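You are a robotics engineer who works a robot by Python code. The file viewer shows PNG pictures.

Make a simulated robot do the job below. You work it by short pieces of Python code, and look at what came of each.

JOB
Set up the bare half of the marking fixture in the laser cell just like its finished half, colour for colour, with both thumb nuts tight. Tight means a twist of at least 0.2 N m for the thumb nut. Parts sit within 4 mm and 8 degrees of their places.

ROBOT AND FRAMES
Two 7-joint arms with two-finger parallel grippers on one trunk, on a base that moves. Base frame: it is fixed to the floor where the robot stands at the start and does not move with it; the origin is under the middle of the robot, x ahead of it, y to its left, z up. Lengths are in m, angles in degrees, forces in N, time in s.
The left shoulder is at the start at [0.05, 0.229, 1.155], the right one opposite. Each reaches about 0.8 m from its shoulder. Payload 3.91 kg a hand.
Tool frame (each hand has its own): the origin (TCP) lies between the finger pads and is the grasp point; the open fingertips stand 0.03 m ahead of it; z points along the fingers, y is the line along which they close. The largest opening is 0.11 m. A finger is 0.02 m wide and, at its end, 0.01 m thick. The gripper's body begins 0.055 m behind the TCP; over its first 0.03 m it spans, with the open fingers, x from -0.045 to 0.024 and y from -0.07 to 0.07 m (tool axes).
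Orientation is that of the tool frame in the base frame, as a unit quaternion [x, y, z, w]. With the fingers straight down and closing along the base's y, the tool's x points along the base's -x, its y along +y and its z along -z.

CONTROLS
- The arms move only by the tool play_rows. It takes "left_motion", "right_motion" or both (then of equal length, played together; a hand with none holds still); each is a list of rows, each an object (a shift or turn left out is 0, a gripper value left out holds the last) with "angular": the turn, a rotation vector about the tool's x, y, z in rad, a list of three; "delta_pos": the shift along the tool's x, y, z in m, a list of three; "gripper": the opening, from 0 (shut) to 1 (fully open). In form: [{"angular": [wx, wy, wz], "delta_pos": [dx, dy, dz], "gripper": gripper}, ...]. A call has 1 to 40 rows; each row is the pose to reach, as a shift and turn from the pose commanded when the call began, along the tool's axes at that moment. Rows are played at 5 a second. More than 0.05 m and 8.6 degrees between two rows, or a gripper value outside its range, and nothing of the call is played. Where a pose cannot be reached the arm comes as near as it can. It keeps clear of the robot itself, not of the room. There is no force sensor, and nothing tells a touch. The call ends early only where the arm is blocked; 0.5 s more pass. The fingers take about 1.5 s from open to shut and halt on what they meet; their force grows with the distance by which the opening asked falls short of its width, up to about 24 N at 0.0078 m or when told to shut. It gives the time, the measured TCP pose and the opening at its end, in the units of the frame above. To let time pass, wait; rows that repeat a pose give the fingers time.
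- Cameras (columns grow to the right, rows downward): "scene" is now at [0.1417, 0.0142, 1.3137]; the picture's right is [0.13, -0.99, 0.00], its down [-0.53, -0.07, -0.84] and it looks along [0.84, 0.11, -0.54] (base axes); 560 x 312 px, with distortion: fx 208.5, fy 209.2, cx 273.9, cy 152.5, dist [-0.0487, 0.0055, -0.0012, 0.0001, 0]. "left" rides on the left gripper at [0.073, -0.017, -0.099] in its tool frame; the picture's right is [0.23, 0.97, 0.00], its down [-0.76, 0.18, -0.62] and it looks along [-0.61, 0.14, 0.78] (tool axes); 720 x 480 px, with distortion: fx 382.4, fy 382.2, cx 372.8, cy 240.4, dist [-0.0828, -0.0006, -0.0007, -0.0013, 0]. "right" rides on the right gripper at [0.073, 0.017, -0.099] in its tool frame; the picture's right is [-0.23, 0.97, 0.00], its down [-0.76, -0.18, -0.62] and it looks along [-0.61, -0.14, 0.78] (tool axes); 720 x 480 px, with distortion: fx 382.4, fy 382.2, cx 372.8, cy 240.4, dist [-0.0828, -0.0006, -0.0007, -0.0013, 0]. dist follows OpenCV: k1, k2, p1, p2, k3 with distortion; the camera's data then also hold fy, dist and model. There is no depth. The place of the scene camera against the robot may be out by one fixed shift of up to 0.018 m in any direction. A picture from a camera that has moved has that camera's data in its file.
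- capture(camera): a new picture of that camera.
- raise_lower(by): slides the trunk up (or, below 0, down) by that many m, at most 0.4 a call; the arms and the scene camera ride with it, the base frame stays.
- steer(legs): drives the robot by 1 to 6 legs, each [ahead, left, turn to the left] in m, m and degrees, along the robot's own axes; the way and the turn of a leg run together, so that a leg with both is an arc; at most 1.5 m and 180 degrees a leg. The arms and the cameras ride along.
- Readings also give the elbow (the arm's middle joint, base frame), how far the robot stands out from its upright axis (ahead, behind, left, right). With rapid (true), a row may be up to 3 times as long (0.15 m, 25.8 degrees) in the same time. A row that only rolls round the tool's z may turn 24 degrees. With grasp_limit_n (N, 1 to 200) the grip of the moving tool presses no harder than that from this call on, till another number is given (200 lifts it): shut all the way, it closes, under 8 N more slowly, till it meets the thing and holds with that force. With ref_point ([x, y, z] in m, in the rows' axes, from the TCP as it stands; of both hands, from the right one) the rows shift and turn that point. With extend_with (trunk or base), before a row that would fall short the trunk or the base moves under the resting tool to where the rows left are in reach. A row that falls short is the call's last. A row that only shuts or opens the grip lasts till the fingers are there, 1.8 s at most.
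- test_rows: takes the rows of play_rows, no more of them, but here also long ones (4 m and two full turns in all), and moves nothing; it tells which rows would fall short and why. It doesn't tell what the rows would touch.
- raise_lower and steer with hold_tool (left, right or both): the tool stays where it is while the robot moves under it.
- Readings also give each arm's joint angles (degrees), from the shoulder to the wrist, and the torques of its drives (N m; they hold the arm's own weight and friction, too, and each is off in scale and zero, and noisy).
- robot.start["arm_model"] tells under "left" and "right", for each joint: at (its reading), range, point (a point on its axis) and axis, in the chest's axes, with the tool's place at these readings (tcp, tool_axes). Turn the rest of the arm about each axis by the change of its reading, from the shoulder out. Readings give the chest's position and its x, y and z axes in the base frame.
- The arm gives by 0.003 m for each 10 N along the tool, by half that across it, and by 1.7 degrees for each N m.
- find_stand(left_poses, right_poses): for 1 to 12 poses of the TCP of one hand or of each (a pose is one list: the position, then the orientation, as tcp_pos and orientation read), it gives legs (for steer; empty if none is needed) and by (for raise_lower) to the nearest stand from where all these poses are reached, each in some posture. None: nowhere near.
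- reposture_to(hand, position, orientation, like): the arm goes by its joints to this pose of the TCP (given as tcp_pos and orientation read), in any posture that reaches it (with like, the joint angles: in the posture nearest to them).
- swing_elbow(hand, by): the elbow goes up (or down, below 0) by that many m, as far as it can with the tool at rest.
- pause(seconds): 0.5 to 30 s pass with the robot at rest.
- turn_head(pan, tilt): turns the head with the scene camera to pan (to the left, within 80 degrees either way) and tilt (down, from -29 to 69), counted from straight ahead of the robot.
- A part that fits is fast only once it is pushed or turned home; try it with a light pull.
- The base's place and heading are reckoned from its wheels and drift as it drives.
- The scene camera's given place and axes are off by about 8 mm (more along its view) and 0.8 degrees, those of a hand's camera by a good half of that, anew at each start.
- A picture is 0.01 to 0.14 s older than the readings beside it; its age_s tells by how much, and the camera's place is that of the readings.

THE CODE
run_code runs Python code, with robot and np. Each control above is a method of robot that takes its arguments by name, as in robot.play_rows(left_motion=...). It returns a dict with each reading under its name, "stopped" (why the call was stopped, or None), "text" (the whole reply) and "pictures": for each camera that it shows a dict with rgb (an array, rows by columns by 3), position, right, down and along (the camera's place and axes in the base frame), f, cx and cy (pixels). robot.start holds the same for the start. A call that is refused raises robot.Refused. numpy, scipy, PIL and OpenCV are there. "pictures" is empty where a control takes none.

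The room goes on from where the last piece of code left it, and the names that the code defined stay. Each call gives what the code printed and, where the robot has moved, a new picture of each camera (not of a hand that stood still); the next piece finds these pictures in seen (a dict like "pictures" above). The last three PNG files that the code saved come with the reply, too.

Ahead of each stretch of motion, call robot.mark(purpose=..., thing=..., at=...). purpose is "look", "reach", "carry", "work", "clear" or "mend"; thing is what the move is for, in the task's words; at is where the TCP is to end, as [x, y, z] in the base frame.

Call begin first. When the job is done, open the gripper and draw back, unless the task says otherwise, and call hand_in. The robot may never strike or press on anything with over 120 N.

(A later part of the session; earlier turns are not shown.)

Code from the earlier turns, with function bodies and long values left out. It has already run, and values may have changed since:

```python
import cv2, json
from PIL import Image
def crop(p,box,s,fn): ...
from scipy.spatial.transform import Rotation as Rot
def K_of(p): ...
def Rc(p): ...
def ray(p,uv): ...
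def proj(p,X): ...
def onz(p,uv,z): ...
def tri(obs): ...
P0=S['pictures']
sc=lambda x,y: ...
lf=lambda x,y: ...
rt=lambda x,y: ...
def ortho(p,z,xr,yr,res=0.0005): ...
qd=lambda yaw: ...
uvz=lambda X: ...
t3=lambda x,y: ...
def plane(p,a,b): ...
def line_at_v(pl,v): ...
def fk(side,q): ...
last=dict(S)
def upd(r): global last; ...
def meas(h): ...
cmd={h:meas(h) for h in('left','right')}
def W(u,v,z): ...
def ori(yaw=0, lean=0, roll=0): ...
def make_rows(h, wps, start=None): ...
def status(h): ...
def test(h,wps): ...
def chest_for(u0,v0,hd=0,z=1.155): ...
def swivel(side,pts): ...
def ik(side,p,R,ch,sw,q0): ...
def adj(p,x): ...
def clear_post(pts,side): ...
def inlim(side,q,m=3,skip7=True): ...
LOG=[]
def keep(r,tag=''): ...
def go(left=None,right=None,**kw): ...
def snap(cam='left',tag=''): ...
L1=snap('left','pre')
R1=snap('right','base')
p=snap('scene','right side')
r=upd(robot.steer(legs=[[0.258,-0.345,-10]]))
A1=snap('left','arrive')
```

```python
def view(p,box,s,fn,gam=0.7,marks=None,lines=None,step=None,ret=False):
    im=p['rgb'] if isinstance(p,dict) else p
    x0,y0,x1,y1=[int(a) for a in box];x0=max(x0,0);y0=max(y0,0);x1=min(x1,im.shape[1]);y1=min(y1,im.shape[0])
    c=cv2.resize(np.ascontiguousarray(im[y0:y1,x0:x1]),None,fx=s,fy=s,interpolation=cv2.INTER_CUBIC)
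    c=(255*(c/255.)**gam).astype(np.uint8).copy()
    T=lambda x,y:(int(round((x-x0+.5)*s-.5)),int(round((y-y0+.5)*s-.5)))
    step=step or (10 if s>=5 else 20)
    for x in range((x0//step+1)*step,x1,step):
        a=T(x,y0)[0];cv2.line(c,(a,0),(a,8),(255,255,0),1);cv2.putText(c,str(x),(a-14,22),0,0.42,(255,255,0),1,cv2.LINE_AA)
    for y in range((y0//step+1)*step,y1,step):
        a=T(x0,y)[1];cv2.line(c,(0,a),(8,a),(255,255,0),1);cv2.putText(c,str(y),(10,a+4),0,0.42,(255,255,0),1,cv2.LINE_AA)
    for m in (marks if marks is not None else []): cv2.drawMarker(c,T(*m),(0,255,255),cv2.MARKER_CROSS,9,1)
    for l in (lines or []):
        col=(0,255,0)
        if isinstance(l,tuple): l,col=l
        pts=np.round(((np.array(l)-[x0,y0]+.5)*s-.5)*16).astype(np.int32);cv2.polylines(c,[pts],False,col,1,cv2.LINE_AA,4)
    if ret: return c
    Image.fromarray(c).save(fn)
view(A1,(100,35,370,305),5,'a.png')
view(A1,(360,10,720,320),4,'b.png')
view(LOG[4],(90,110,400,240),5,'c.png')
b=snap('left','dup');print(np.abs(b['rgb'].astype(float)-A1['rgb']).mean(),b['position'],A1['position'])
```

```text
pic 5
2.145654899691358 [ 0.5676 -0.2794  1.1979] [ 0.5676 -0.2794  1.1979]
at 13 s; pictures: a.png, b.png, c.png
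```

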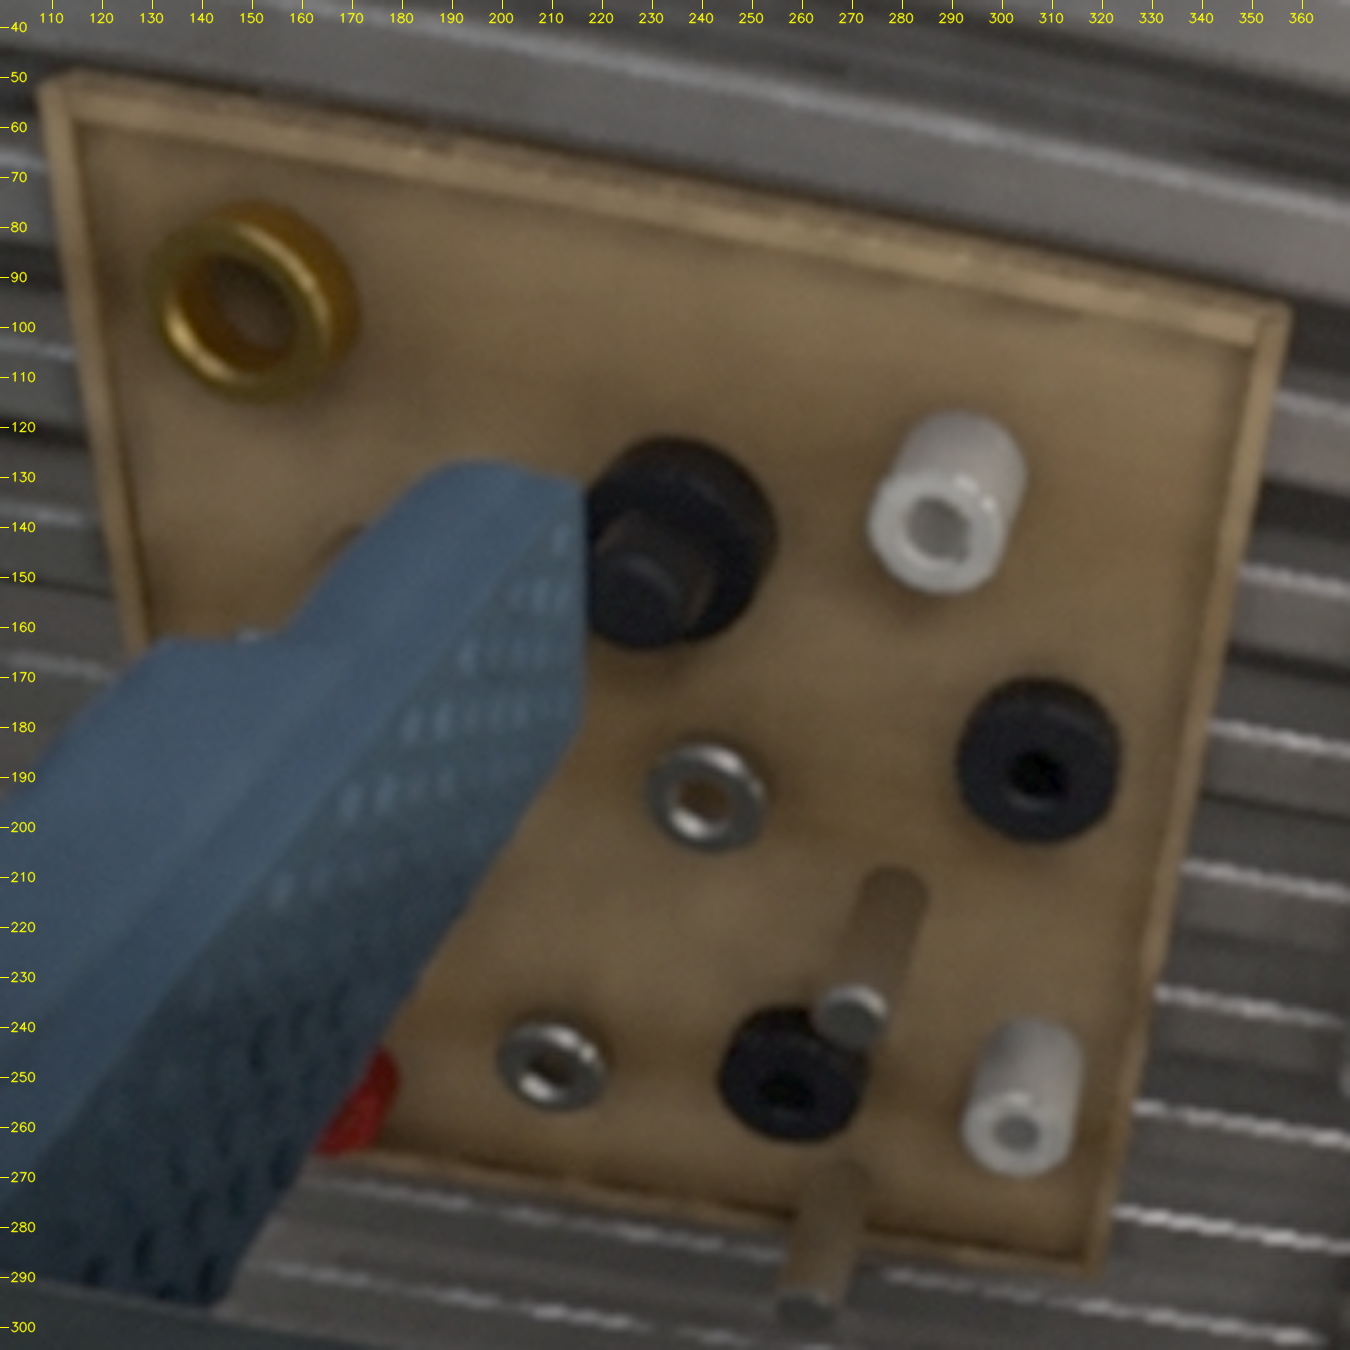

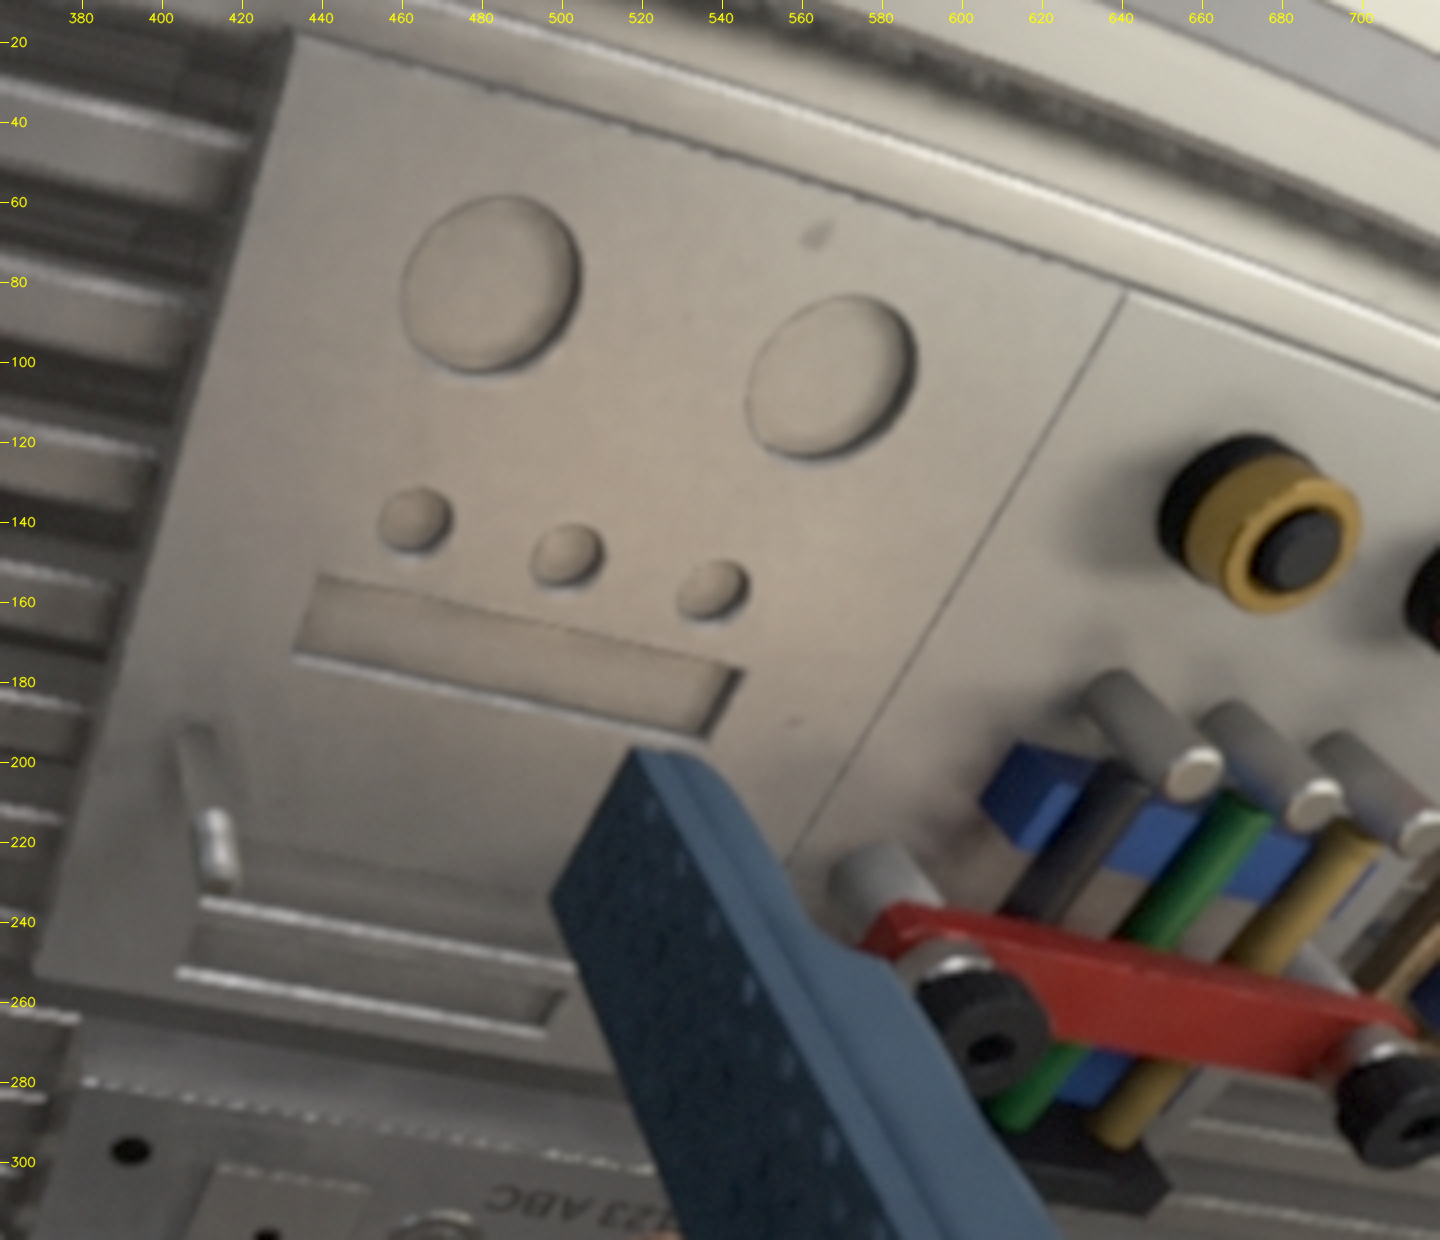

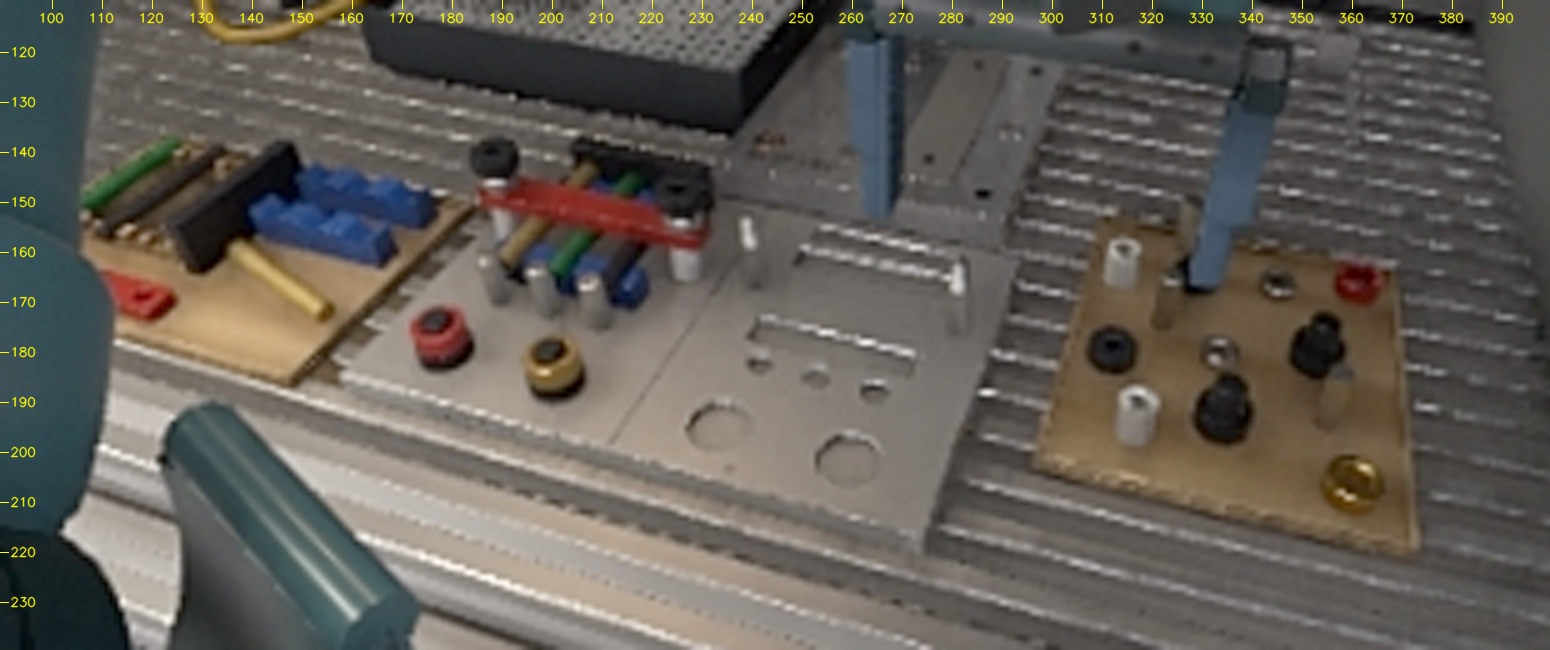

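```python
def snap(cam='left',tag='',n=5):
    ims=[]
    for i in range(n):
        r=upd(robot.capture(camera=cam));ims.append(r['pictures'][cam]['rgb'].astype(np.float32))
    if n>2: ims=ims[1:]
    r['pictures'][cam]['rgb']=np.round(np.mean(ims,0)).astype(np.uint8)
    keep(r,tag);print('pic',len(LOG)-1,tag);return LOG[-1]
A1=snap('left','arrive avg',7)
CT=np.array([0.073,-0.017,-0.099])
# nominal camera axes in tool frame, from the logged pictures
Ms=[(p['tcp'][1].inv().as_matrix()@Rc(p),p['tcp'][1].inv().apply(p['position']-p['tcp'][0])) for p in LOG if p['cam']=='left']
for M,t in Ms: print(M.T.ravel(),t)
RCT=Rot.from_matrix([m for m,t in Ms]).mean().as_matrix()
def toolcam(p,x=np.zeros(6),ct=None):
    q=dict(p);q['position']=(CT if ct is None else ct)+x[:3];q['right'],q['down'],q['along']=(RCT@Rot.from_rotvec(x[3:]).as_matrix()).T;return q
tc=toolcam(A1)
w=0.055
L=[proj(tc,np.array([[.01,s*w,-.03],[.01,s*w,.03],[-.01,s*w,.03],[-.01,s*w,-.03]])) for s in(-1,1)]+[proj(tc,np.array([[.01,s*w,.03],[.01,s*(w+.01),.03],[.01,s*(w+.01),0]])) for s in(-1,1)]
a=view(A1,(90,110,250,310),5,'',lines=L,ret=True);b=view(A1,(480,170,640,370),5,'',lines=L,ret=True)
Image.fromarray(np.hstack([a,b])).save('a.png')
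for z in(0.93,0.935):
    print(z,[uvz(onz(A1,a,z)) for a in[(482,80.5),(567,104),(463,139.5),(501.5,148.3),(538,157),(439,152.5),(433,173.5),(536,194.5),(546,177)]])
```

```text
pic 6 arrive avg
[ 0.2279  0.9737 -0.0003 -0.762   0.1782 -0.6226 -0.6061  0.1421  0.7826] [ 0.0718 -0.0172 -0.0977]
[ 0.2283  0.9736  0.0022 -0.7627  0.1803 -0.6211 -0.6051  0.1401  0.7837] [ 0.0719 -0.0183 -0.0988]
[ 0.2283  0.9736  0.0022 -0.7627  0.1803 -0.6211 -0.6051  0.1401  0.7837] [ 0.0719 -0.0183 -0.0988]
[ 0.2283  0.9736  0.0022 -0.7627  0.1803 -0.6211 -0.6051  0.1401  0.7837] [ 0.0719 -0.0183 -0.0988]
0.93 [array([ 0.5649, -0.2845,  0.93  ]), array([ 0.5645, -0.2182,  0.93  ]), array([ 0.6087, -0.2819,  0.93  ]), array([ 0.6083, -0.2506,  0.93  ]), array([ 0.608 , -0.2194,  0.93  ]), array([ 0.623, -0.296,  0.93 ]), array([ 0.6412, -0.2947,  0.93  ]), array([ 0.6395, -0.2047,  0.93  ]), array([ 0.6225, -0.2045,  0.93  ])]
0.935 [array([ 0.5638, -0.2862,  0.935 ]), array([ 0.5635, -0.2211,  0.935 ]), array([ 0.6069, -0.2836,  0.935 ]), array([ 0.6065, -0.2529,  0.935 ]), array([ 0.6062, -0.2223,  0.935 ]), array([ 0.6209, -0.2974,  0.935 ]), array([ 0.6388, -0.2962,  0.935 ]), array([ 0.6371, -0.2079,  0.935 ]), array([ 0.6204, -0.2077,  0.935 ])]
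at 13 s; pictures: a.png
```

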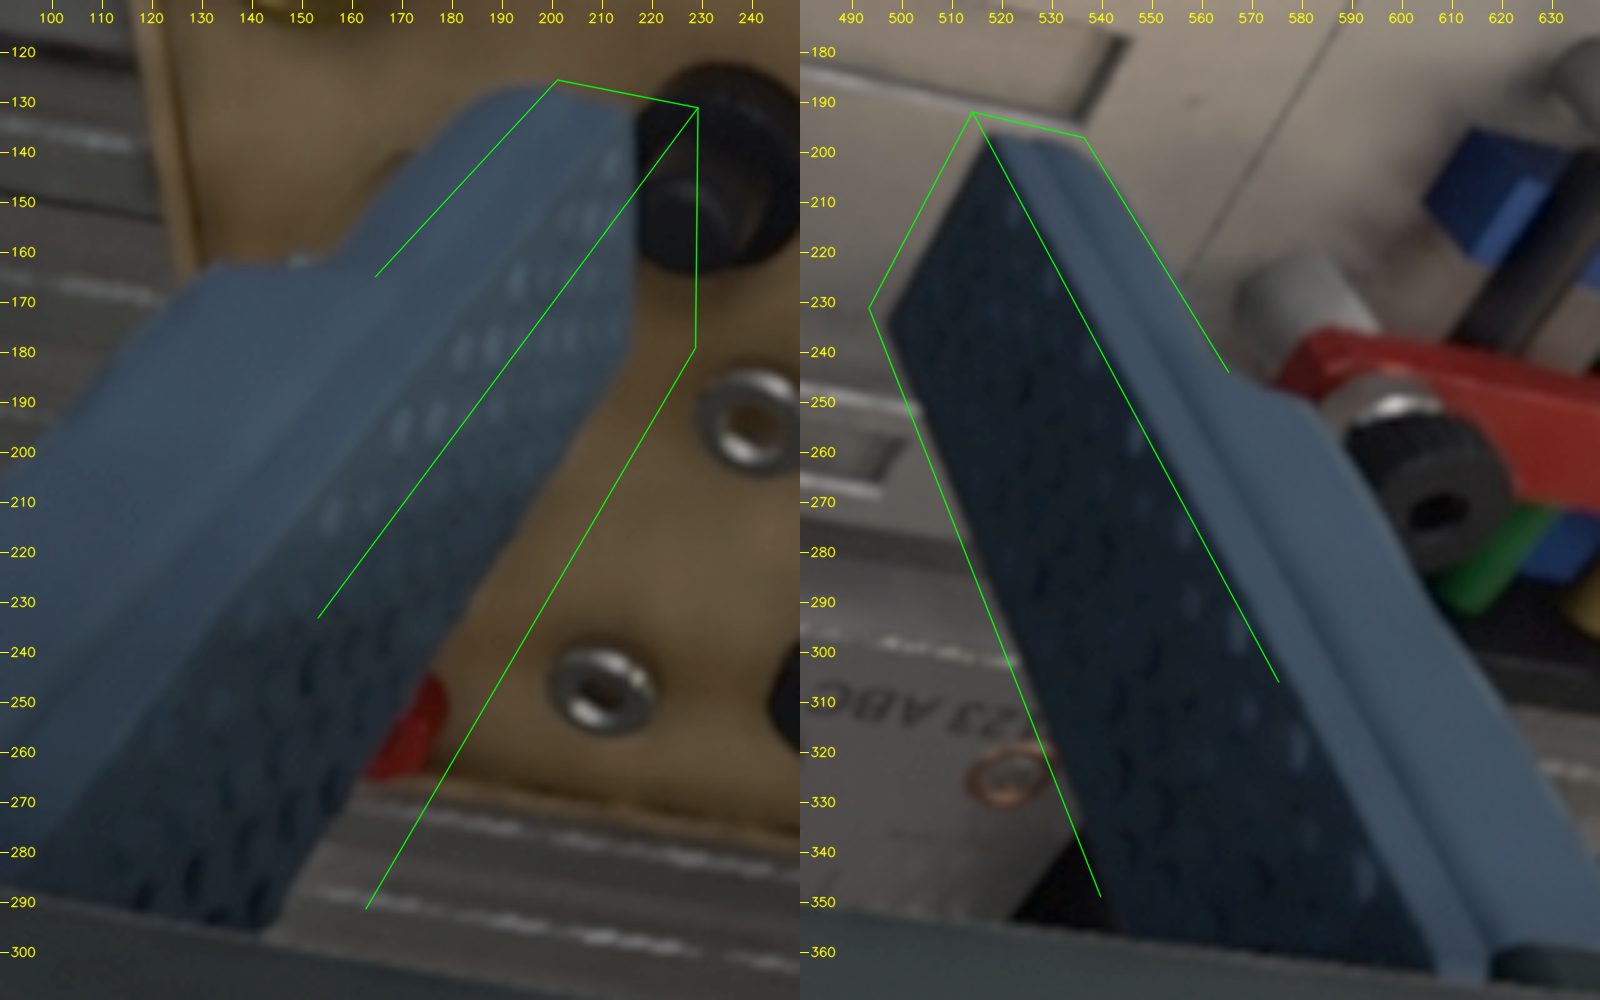

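```python
robot.mark(purpose='reach',thing='black end stop',at=W(0.61,0.13,1.06).tolist())
w1=[dict(p=W(0.655,-0.255,1.065),R=ori(25))]
test('left',w1+[dict(p=W(0.655,-0.10,1.08),R=ori(55)),dict(p=W(0.61,0.13,1.06),R=ori(90))])
go(left=w1)
A2=snap('left','bare half')
view(A2,(150,0,620,350),3.3,'a.png')
```

```text
16 every row is in reach
left t 14.0 uvz [ 0.6559 -0.2559  1.0642] yaw/lean/roll [25.3  0.2  0.3] w 0.1102 meas-cmd mm [ 0.9 -0.9 -0.8] 
   elbow [ 0.5    -0.0007  1.2279] q [121.2, 65.3, -110.0, 109.1, 104.7, -94.3, 87.4] tq [10.1, -4.02, 6.06, -1.13, -0.01, 0.02, 0.11] chest z 1.1559
pic 7 bare half
at 14 s; pictures: scene, left, a.png
```

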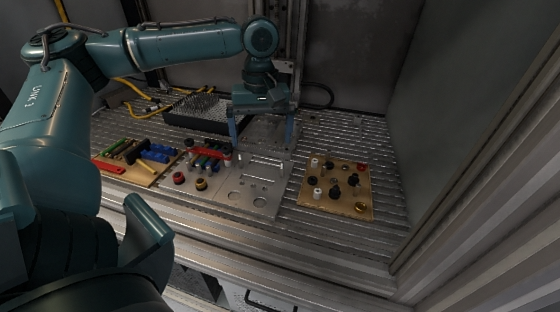

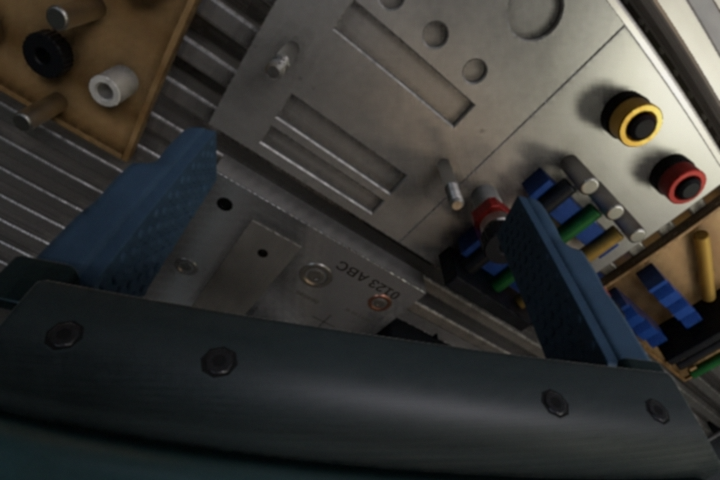

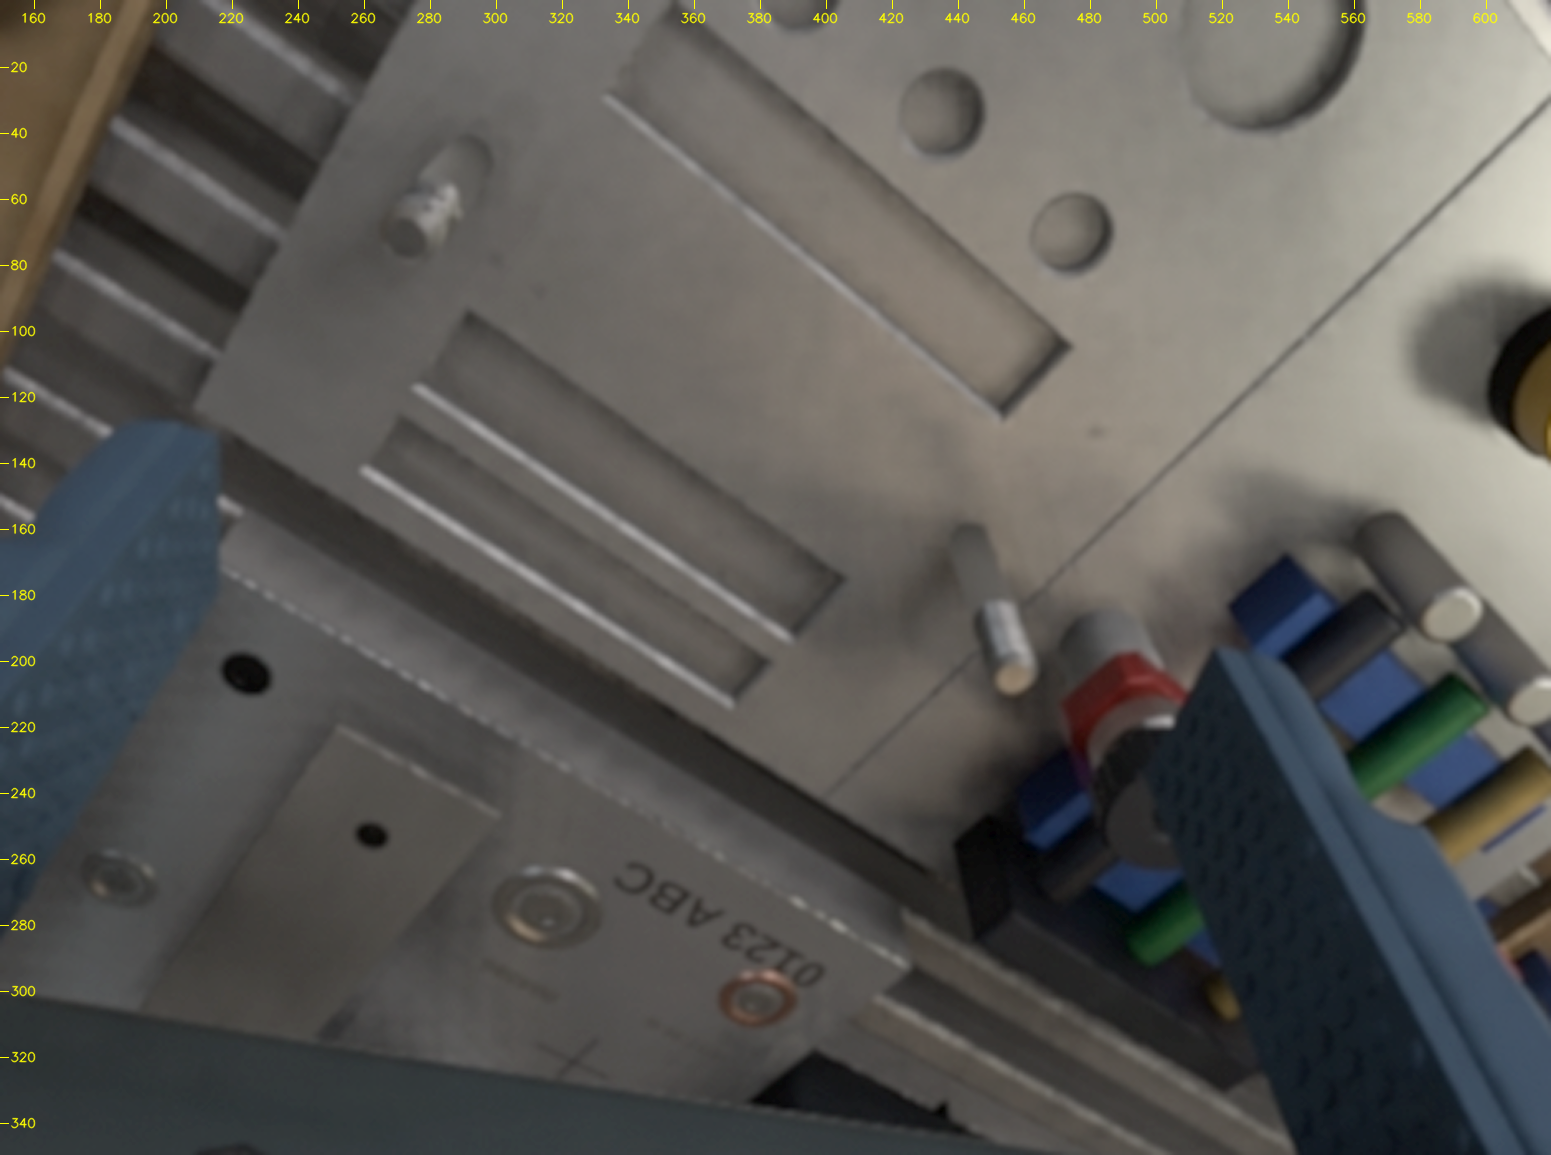

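```python
go(left=[dict(p=W(0.615,-0.19,1.085),R=ori(58))])
A3=snap('left','finished half')
view(A3,(130,0,620,350),3.2,'a.png')
```

```text
left t 15.4 uvz [ 0.6151 -0.1934  1.0856] yaw/lean/roll [58.2 -0.2 -0.1] w 0.1102 meas-cmd mm [ 0.1 -3.4  0.6] 
   elbow [0.45   0.0469 1.1987] q [127.2, 79.4, -107.2, 117.0, 105.2, -104.0, 116.7] tq [7.5, -5.56, 5.6, -1.51, 0.06, 0.0, 0.09] chest z 1.1559
pic 8 finished half
at 15 s; pictures: scene, left, a.png
```

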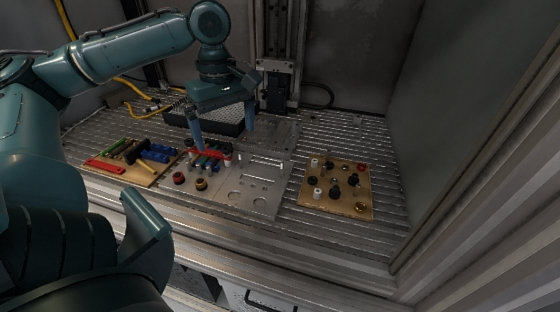

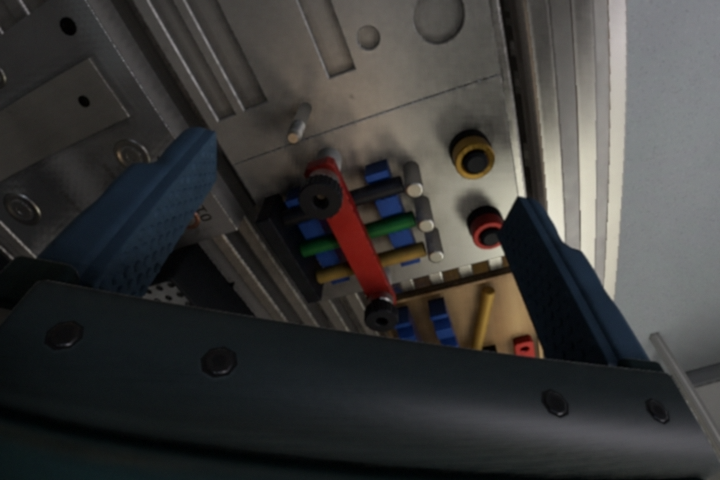

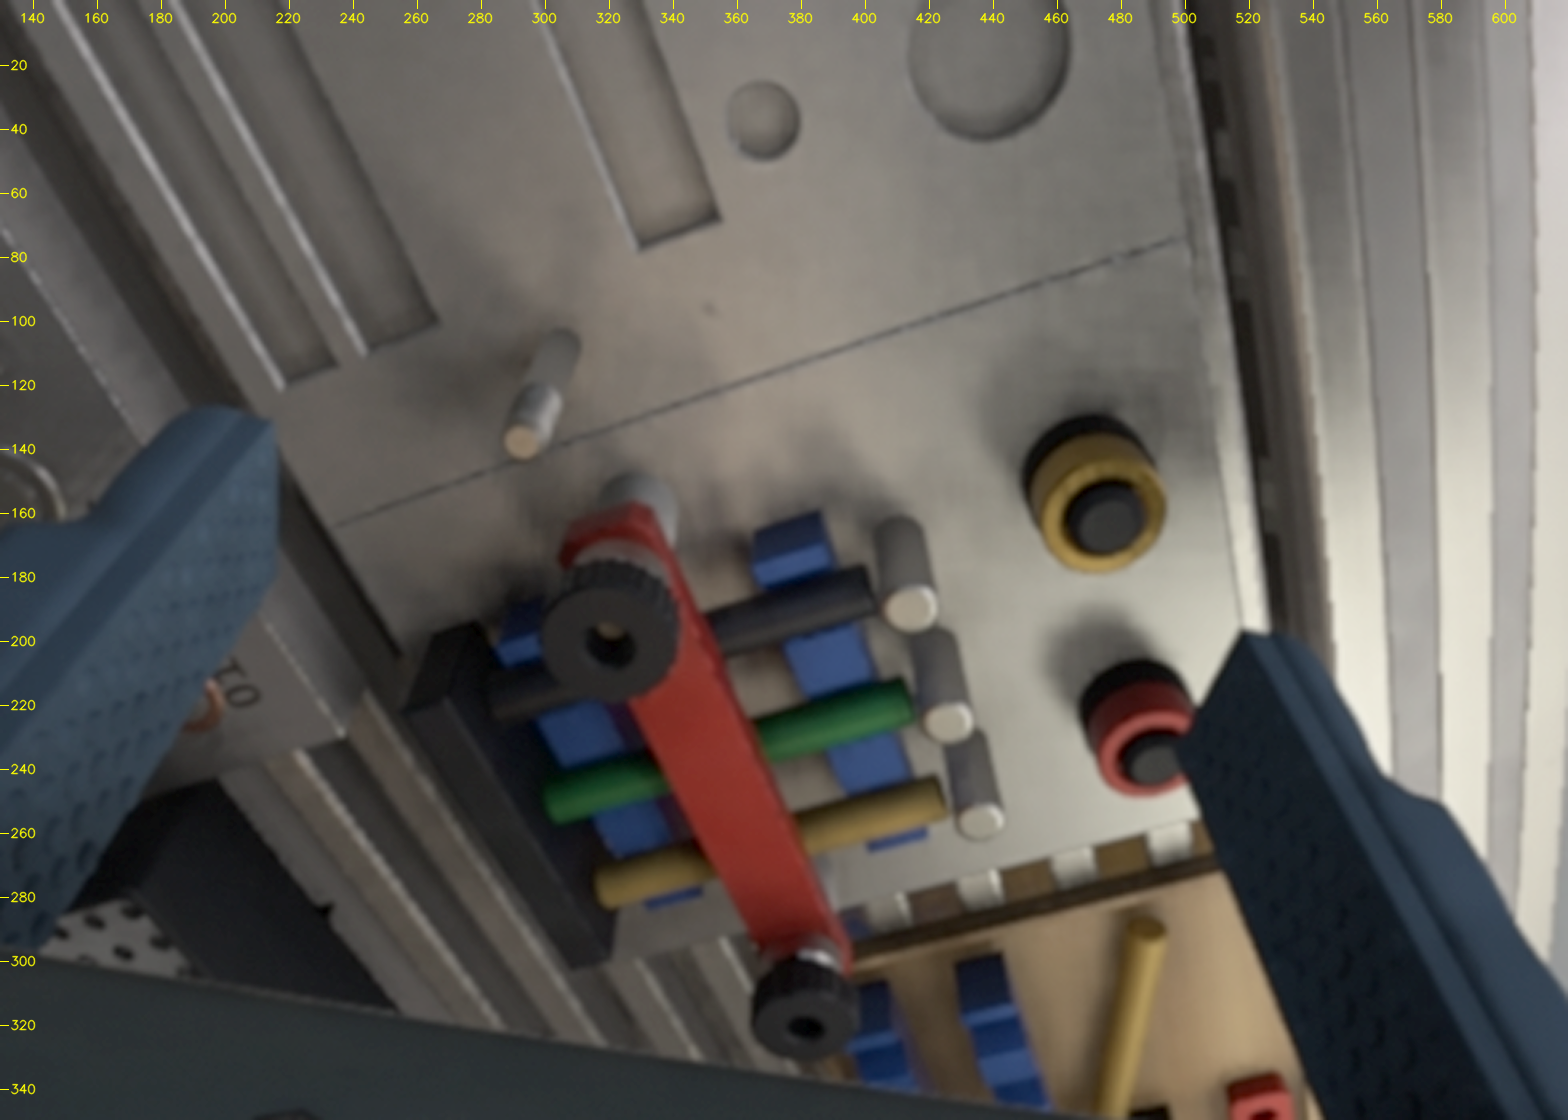

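```python
go(left=[dict(p=W(0.615,0.065,1.07),R=ori(90))])
A4=snap('left','left tray')
view(A4,(170,0,600,350),3.6,'a.png')
for p in LOG:
    if p['cam']=='left' and p['t']>10:
        pc,Rc_=p['cmd'];print(p['tag'],'cam-cmd',1000*uvz(p['position']-pc-Rc_.apply(CT)),np.degrees(Rot.from_matrix(Rc(p)@(Rc_.as_matrix()@RCT).T).as_rotvec()),'tcp-cmd',1000*uvz(p['tcp'][0]-pc))
```

```text
left t 17.5 uvz [0.6156 0.067  1.0708] yaw/lean/roll [89.8 -0.   0. ] w 0.1102 meas-cmd mm [0.6 2.  0.8] 
   elbow [0.3383 0.0873 1.1453] q [106.2, 103.7, -82.6, 93.6, 87.4, -113.2, 98.9] tq [3.26, -3.53, 5.95, 0.21, -0.02, 0.19, 0.12] chest z 1.1571
pic 9 left tray
arrive cam-cmd [ 1.3604 -2.1067 -0.3   ] [0.0703 0.0202 0.0054] tcp-cmd [ 0.3071 -0.5619 -0.1   ]
dup cam-cmd [ 1.3604 -2.1067 -0.3   ] [0.0703 0.0202 0.0054] tcp-cmd [ 0.3071 -0.5619 -0.1   ]
arrive avg cam-cmd [ 1.3604 -2.1067 -0.3   ] [0.0703 0.0202 0.0054] tcp-cmd [ 0.3071 -0.5619 -0.1   ]
bare half cam-cmd [ 2.7724 -2.2323 -4.    ] [0.4747 0.1115 0.2634] tcp-cmd [ 0.9305 -0.8887 -0.8   ]
finished half cam-cmd [ 1.5411 -1.8227  1.6   ] [-0.0832  0.1611  0.0414] tcp-cmd [ 0.0532 -3.4417  0.6   ]
left tray cam-cmd [ 2.2363  1.6699 -0.4   ] [ 0.1154  0.0315 -0.2692] tcp-cmd [0.5905 2.0221 0.8   ]
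at 17 s; pictures: scene, left, a.png
```

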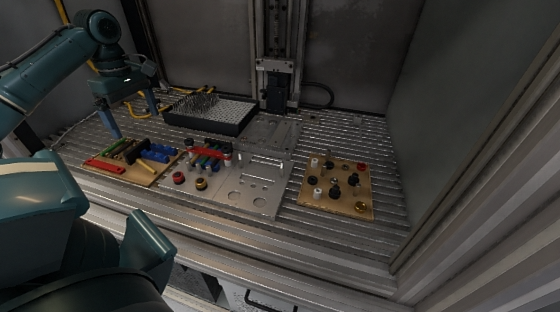

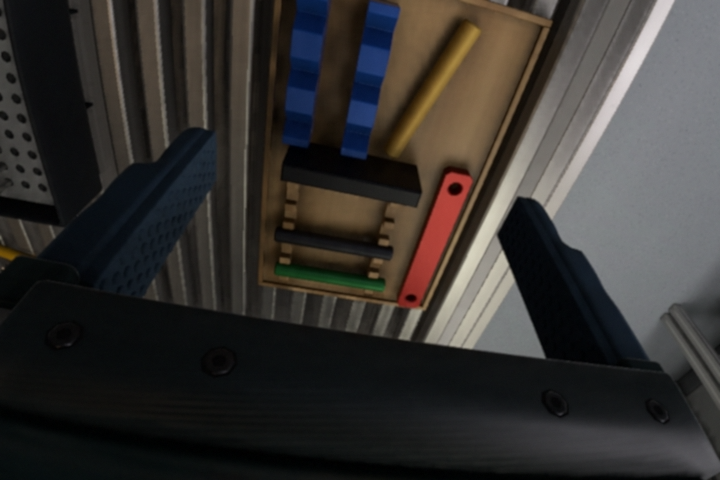

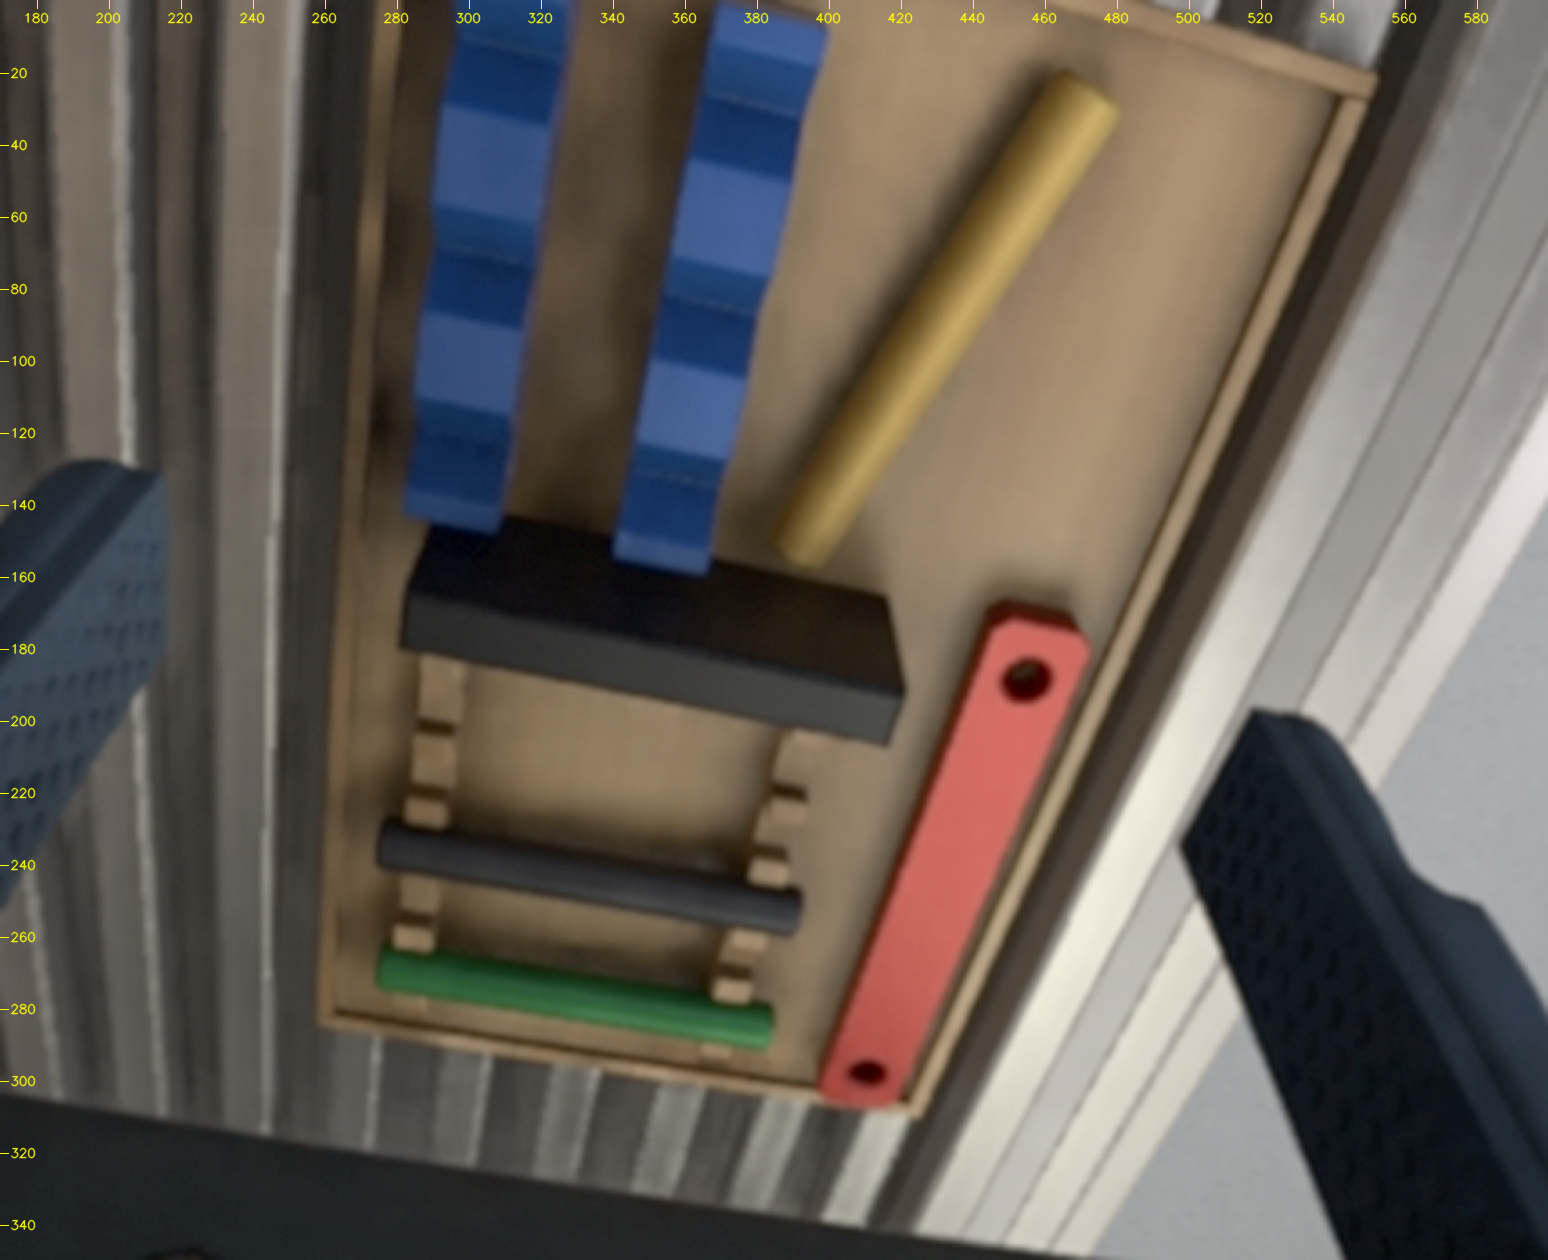

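```python
def D(box,s): return lambda X,Y:(box[0]+(X+.5)/s-.5,box[1]+(Y+.5)/s-.5)
OBS={}  # pic index -> {name:(x,y)}
def add(i,box,s,**kw):
    f=D(box,s);OBS.setdefault(i,{}).update({k:f(*v) for k,v in kw.items()})
add(6,(360,10),4,pR=(490.5,285.5),pL=(831,378),hR=(415,521),hM=(567.5,555.5),hL=(713,590.5),s1nr=(318,572),s1fr=(293,657),s1fl=(705,742),s1nl=(748,669),s2fr=(199,905),s3fr=(176,975),s3fl=(546,1038),s3nl=(567,991),clF=(1129,291),cFR=(294,33),cBR=(34,972),st2=(794,721),bh=(130,1150),goldtop=(1297,549),fp1=(1194,773),fp2=(1315,803),fp3=(1424,832),fnR=(990,1047),fnL=(1421,1129),studR=(222,880))
add(7,(150,0),3.3,hM=(942.5,112),hL=(1071,233),s1fr=(603,98),s1fl=(1002,419),s1nl=(1072,346),s2nr=(469,310),s2fr=(411,388),s2fl=(791,643),s2nl=(845,577),s3nr=(402,416),s3fr=(359,471),s3fl=(733,709),s3nl=(771,661),cBR=(194,406),clB=(827,795),st2=(1097,431),bh=(246,673),bh2=(371,834),scr=(547,907),studL=(1015,677),studR=(407,238),fp1=(1452,614),fp2=(1532,702))
add(8,(130,0),3.2,hL=(764,120.5),s1fl=(638,252),s1nl=(722,218),s2fl=(365,358),s2nl=(441,323),s3fl=(280,391),s3nl=(340,365),clF=(1187,236),clB=(333,527),st2=(710,308),studL=(521,441),goldtop=(1107,517),fp1=(911,607),fp2=(949,721),fp3=(981,820),fnR=(611,645),fnL=(805,1026),barR=(1268,1112),yR=(1148,932))
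add(9,(170,0),3.6,barR=(1026,679),yR=(1092,90))
view(A2,(560,60,720,400),4,'a.png');view(A3,(0,0,240,240),5,'b.png');view(A2,(0,0,160,170),6,'c.png')
```

```text
at 17 s; pictures: a.png, b.png, c.png
```

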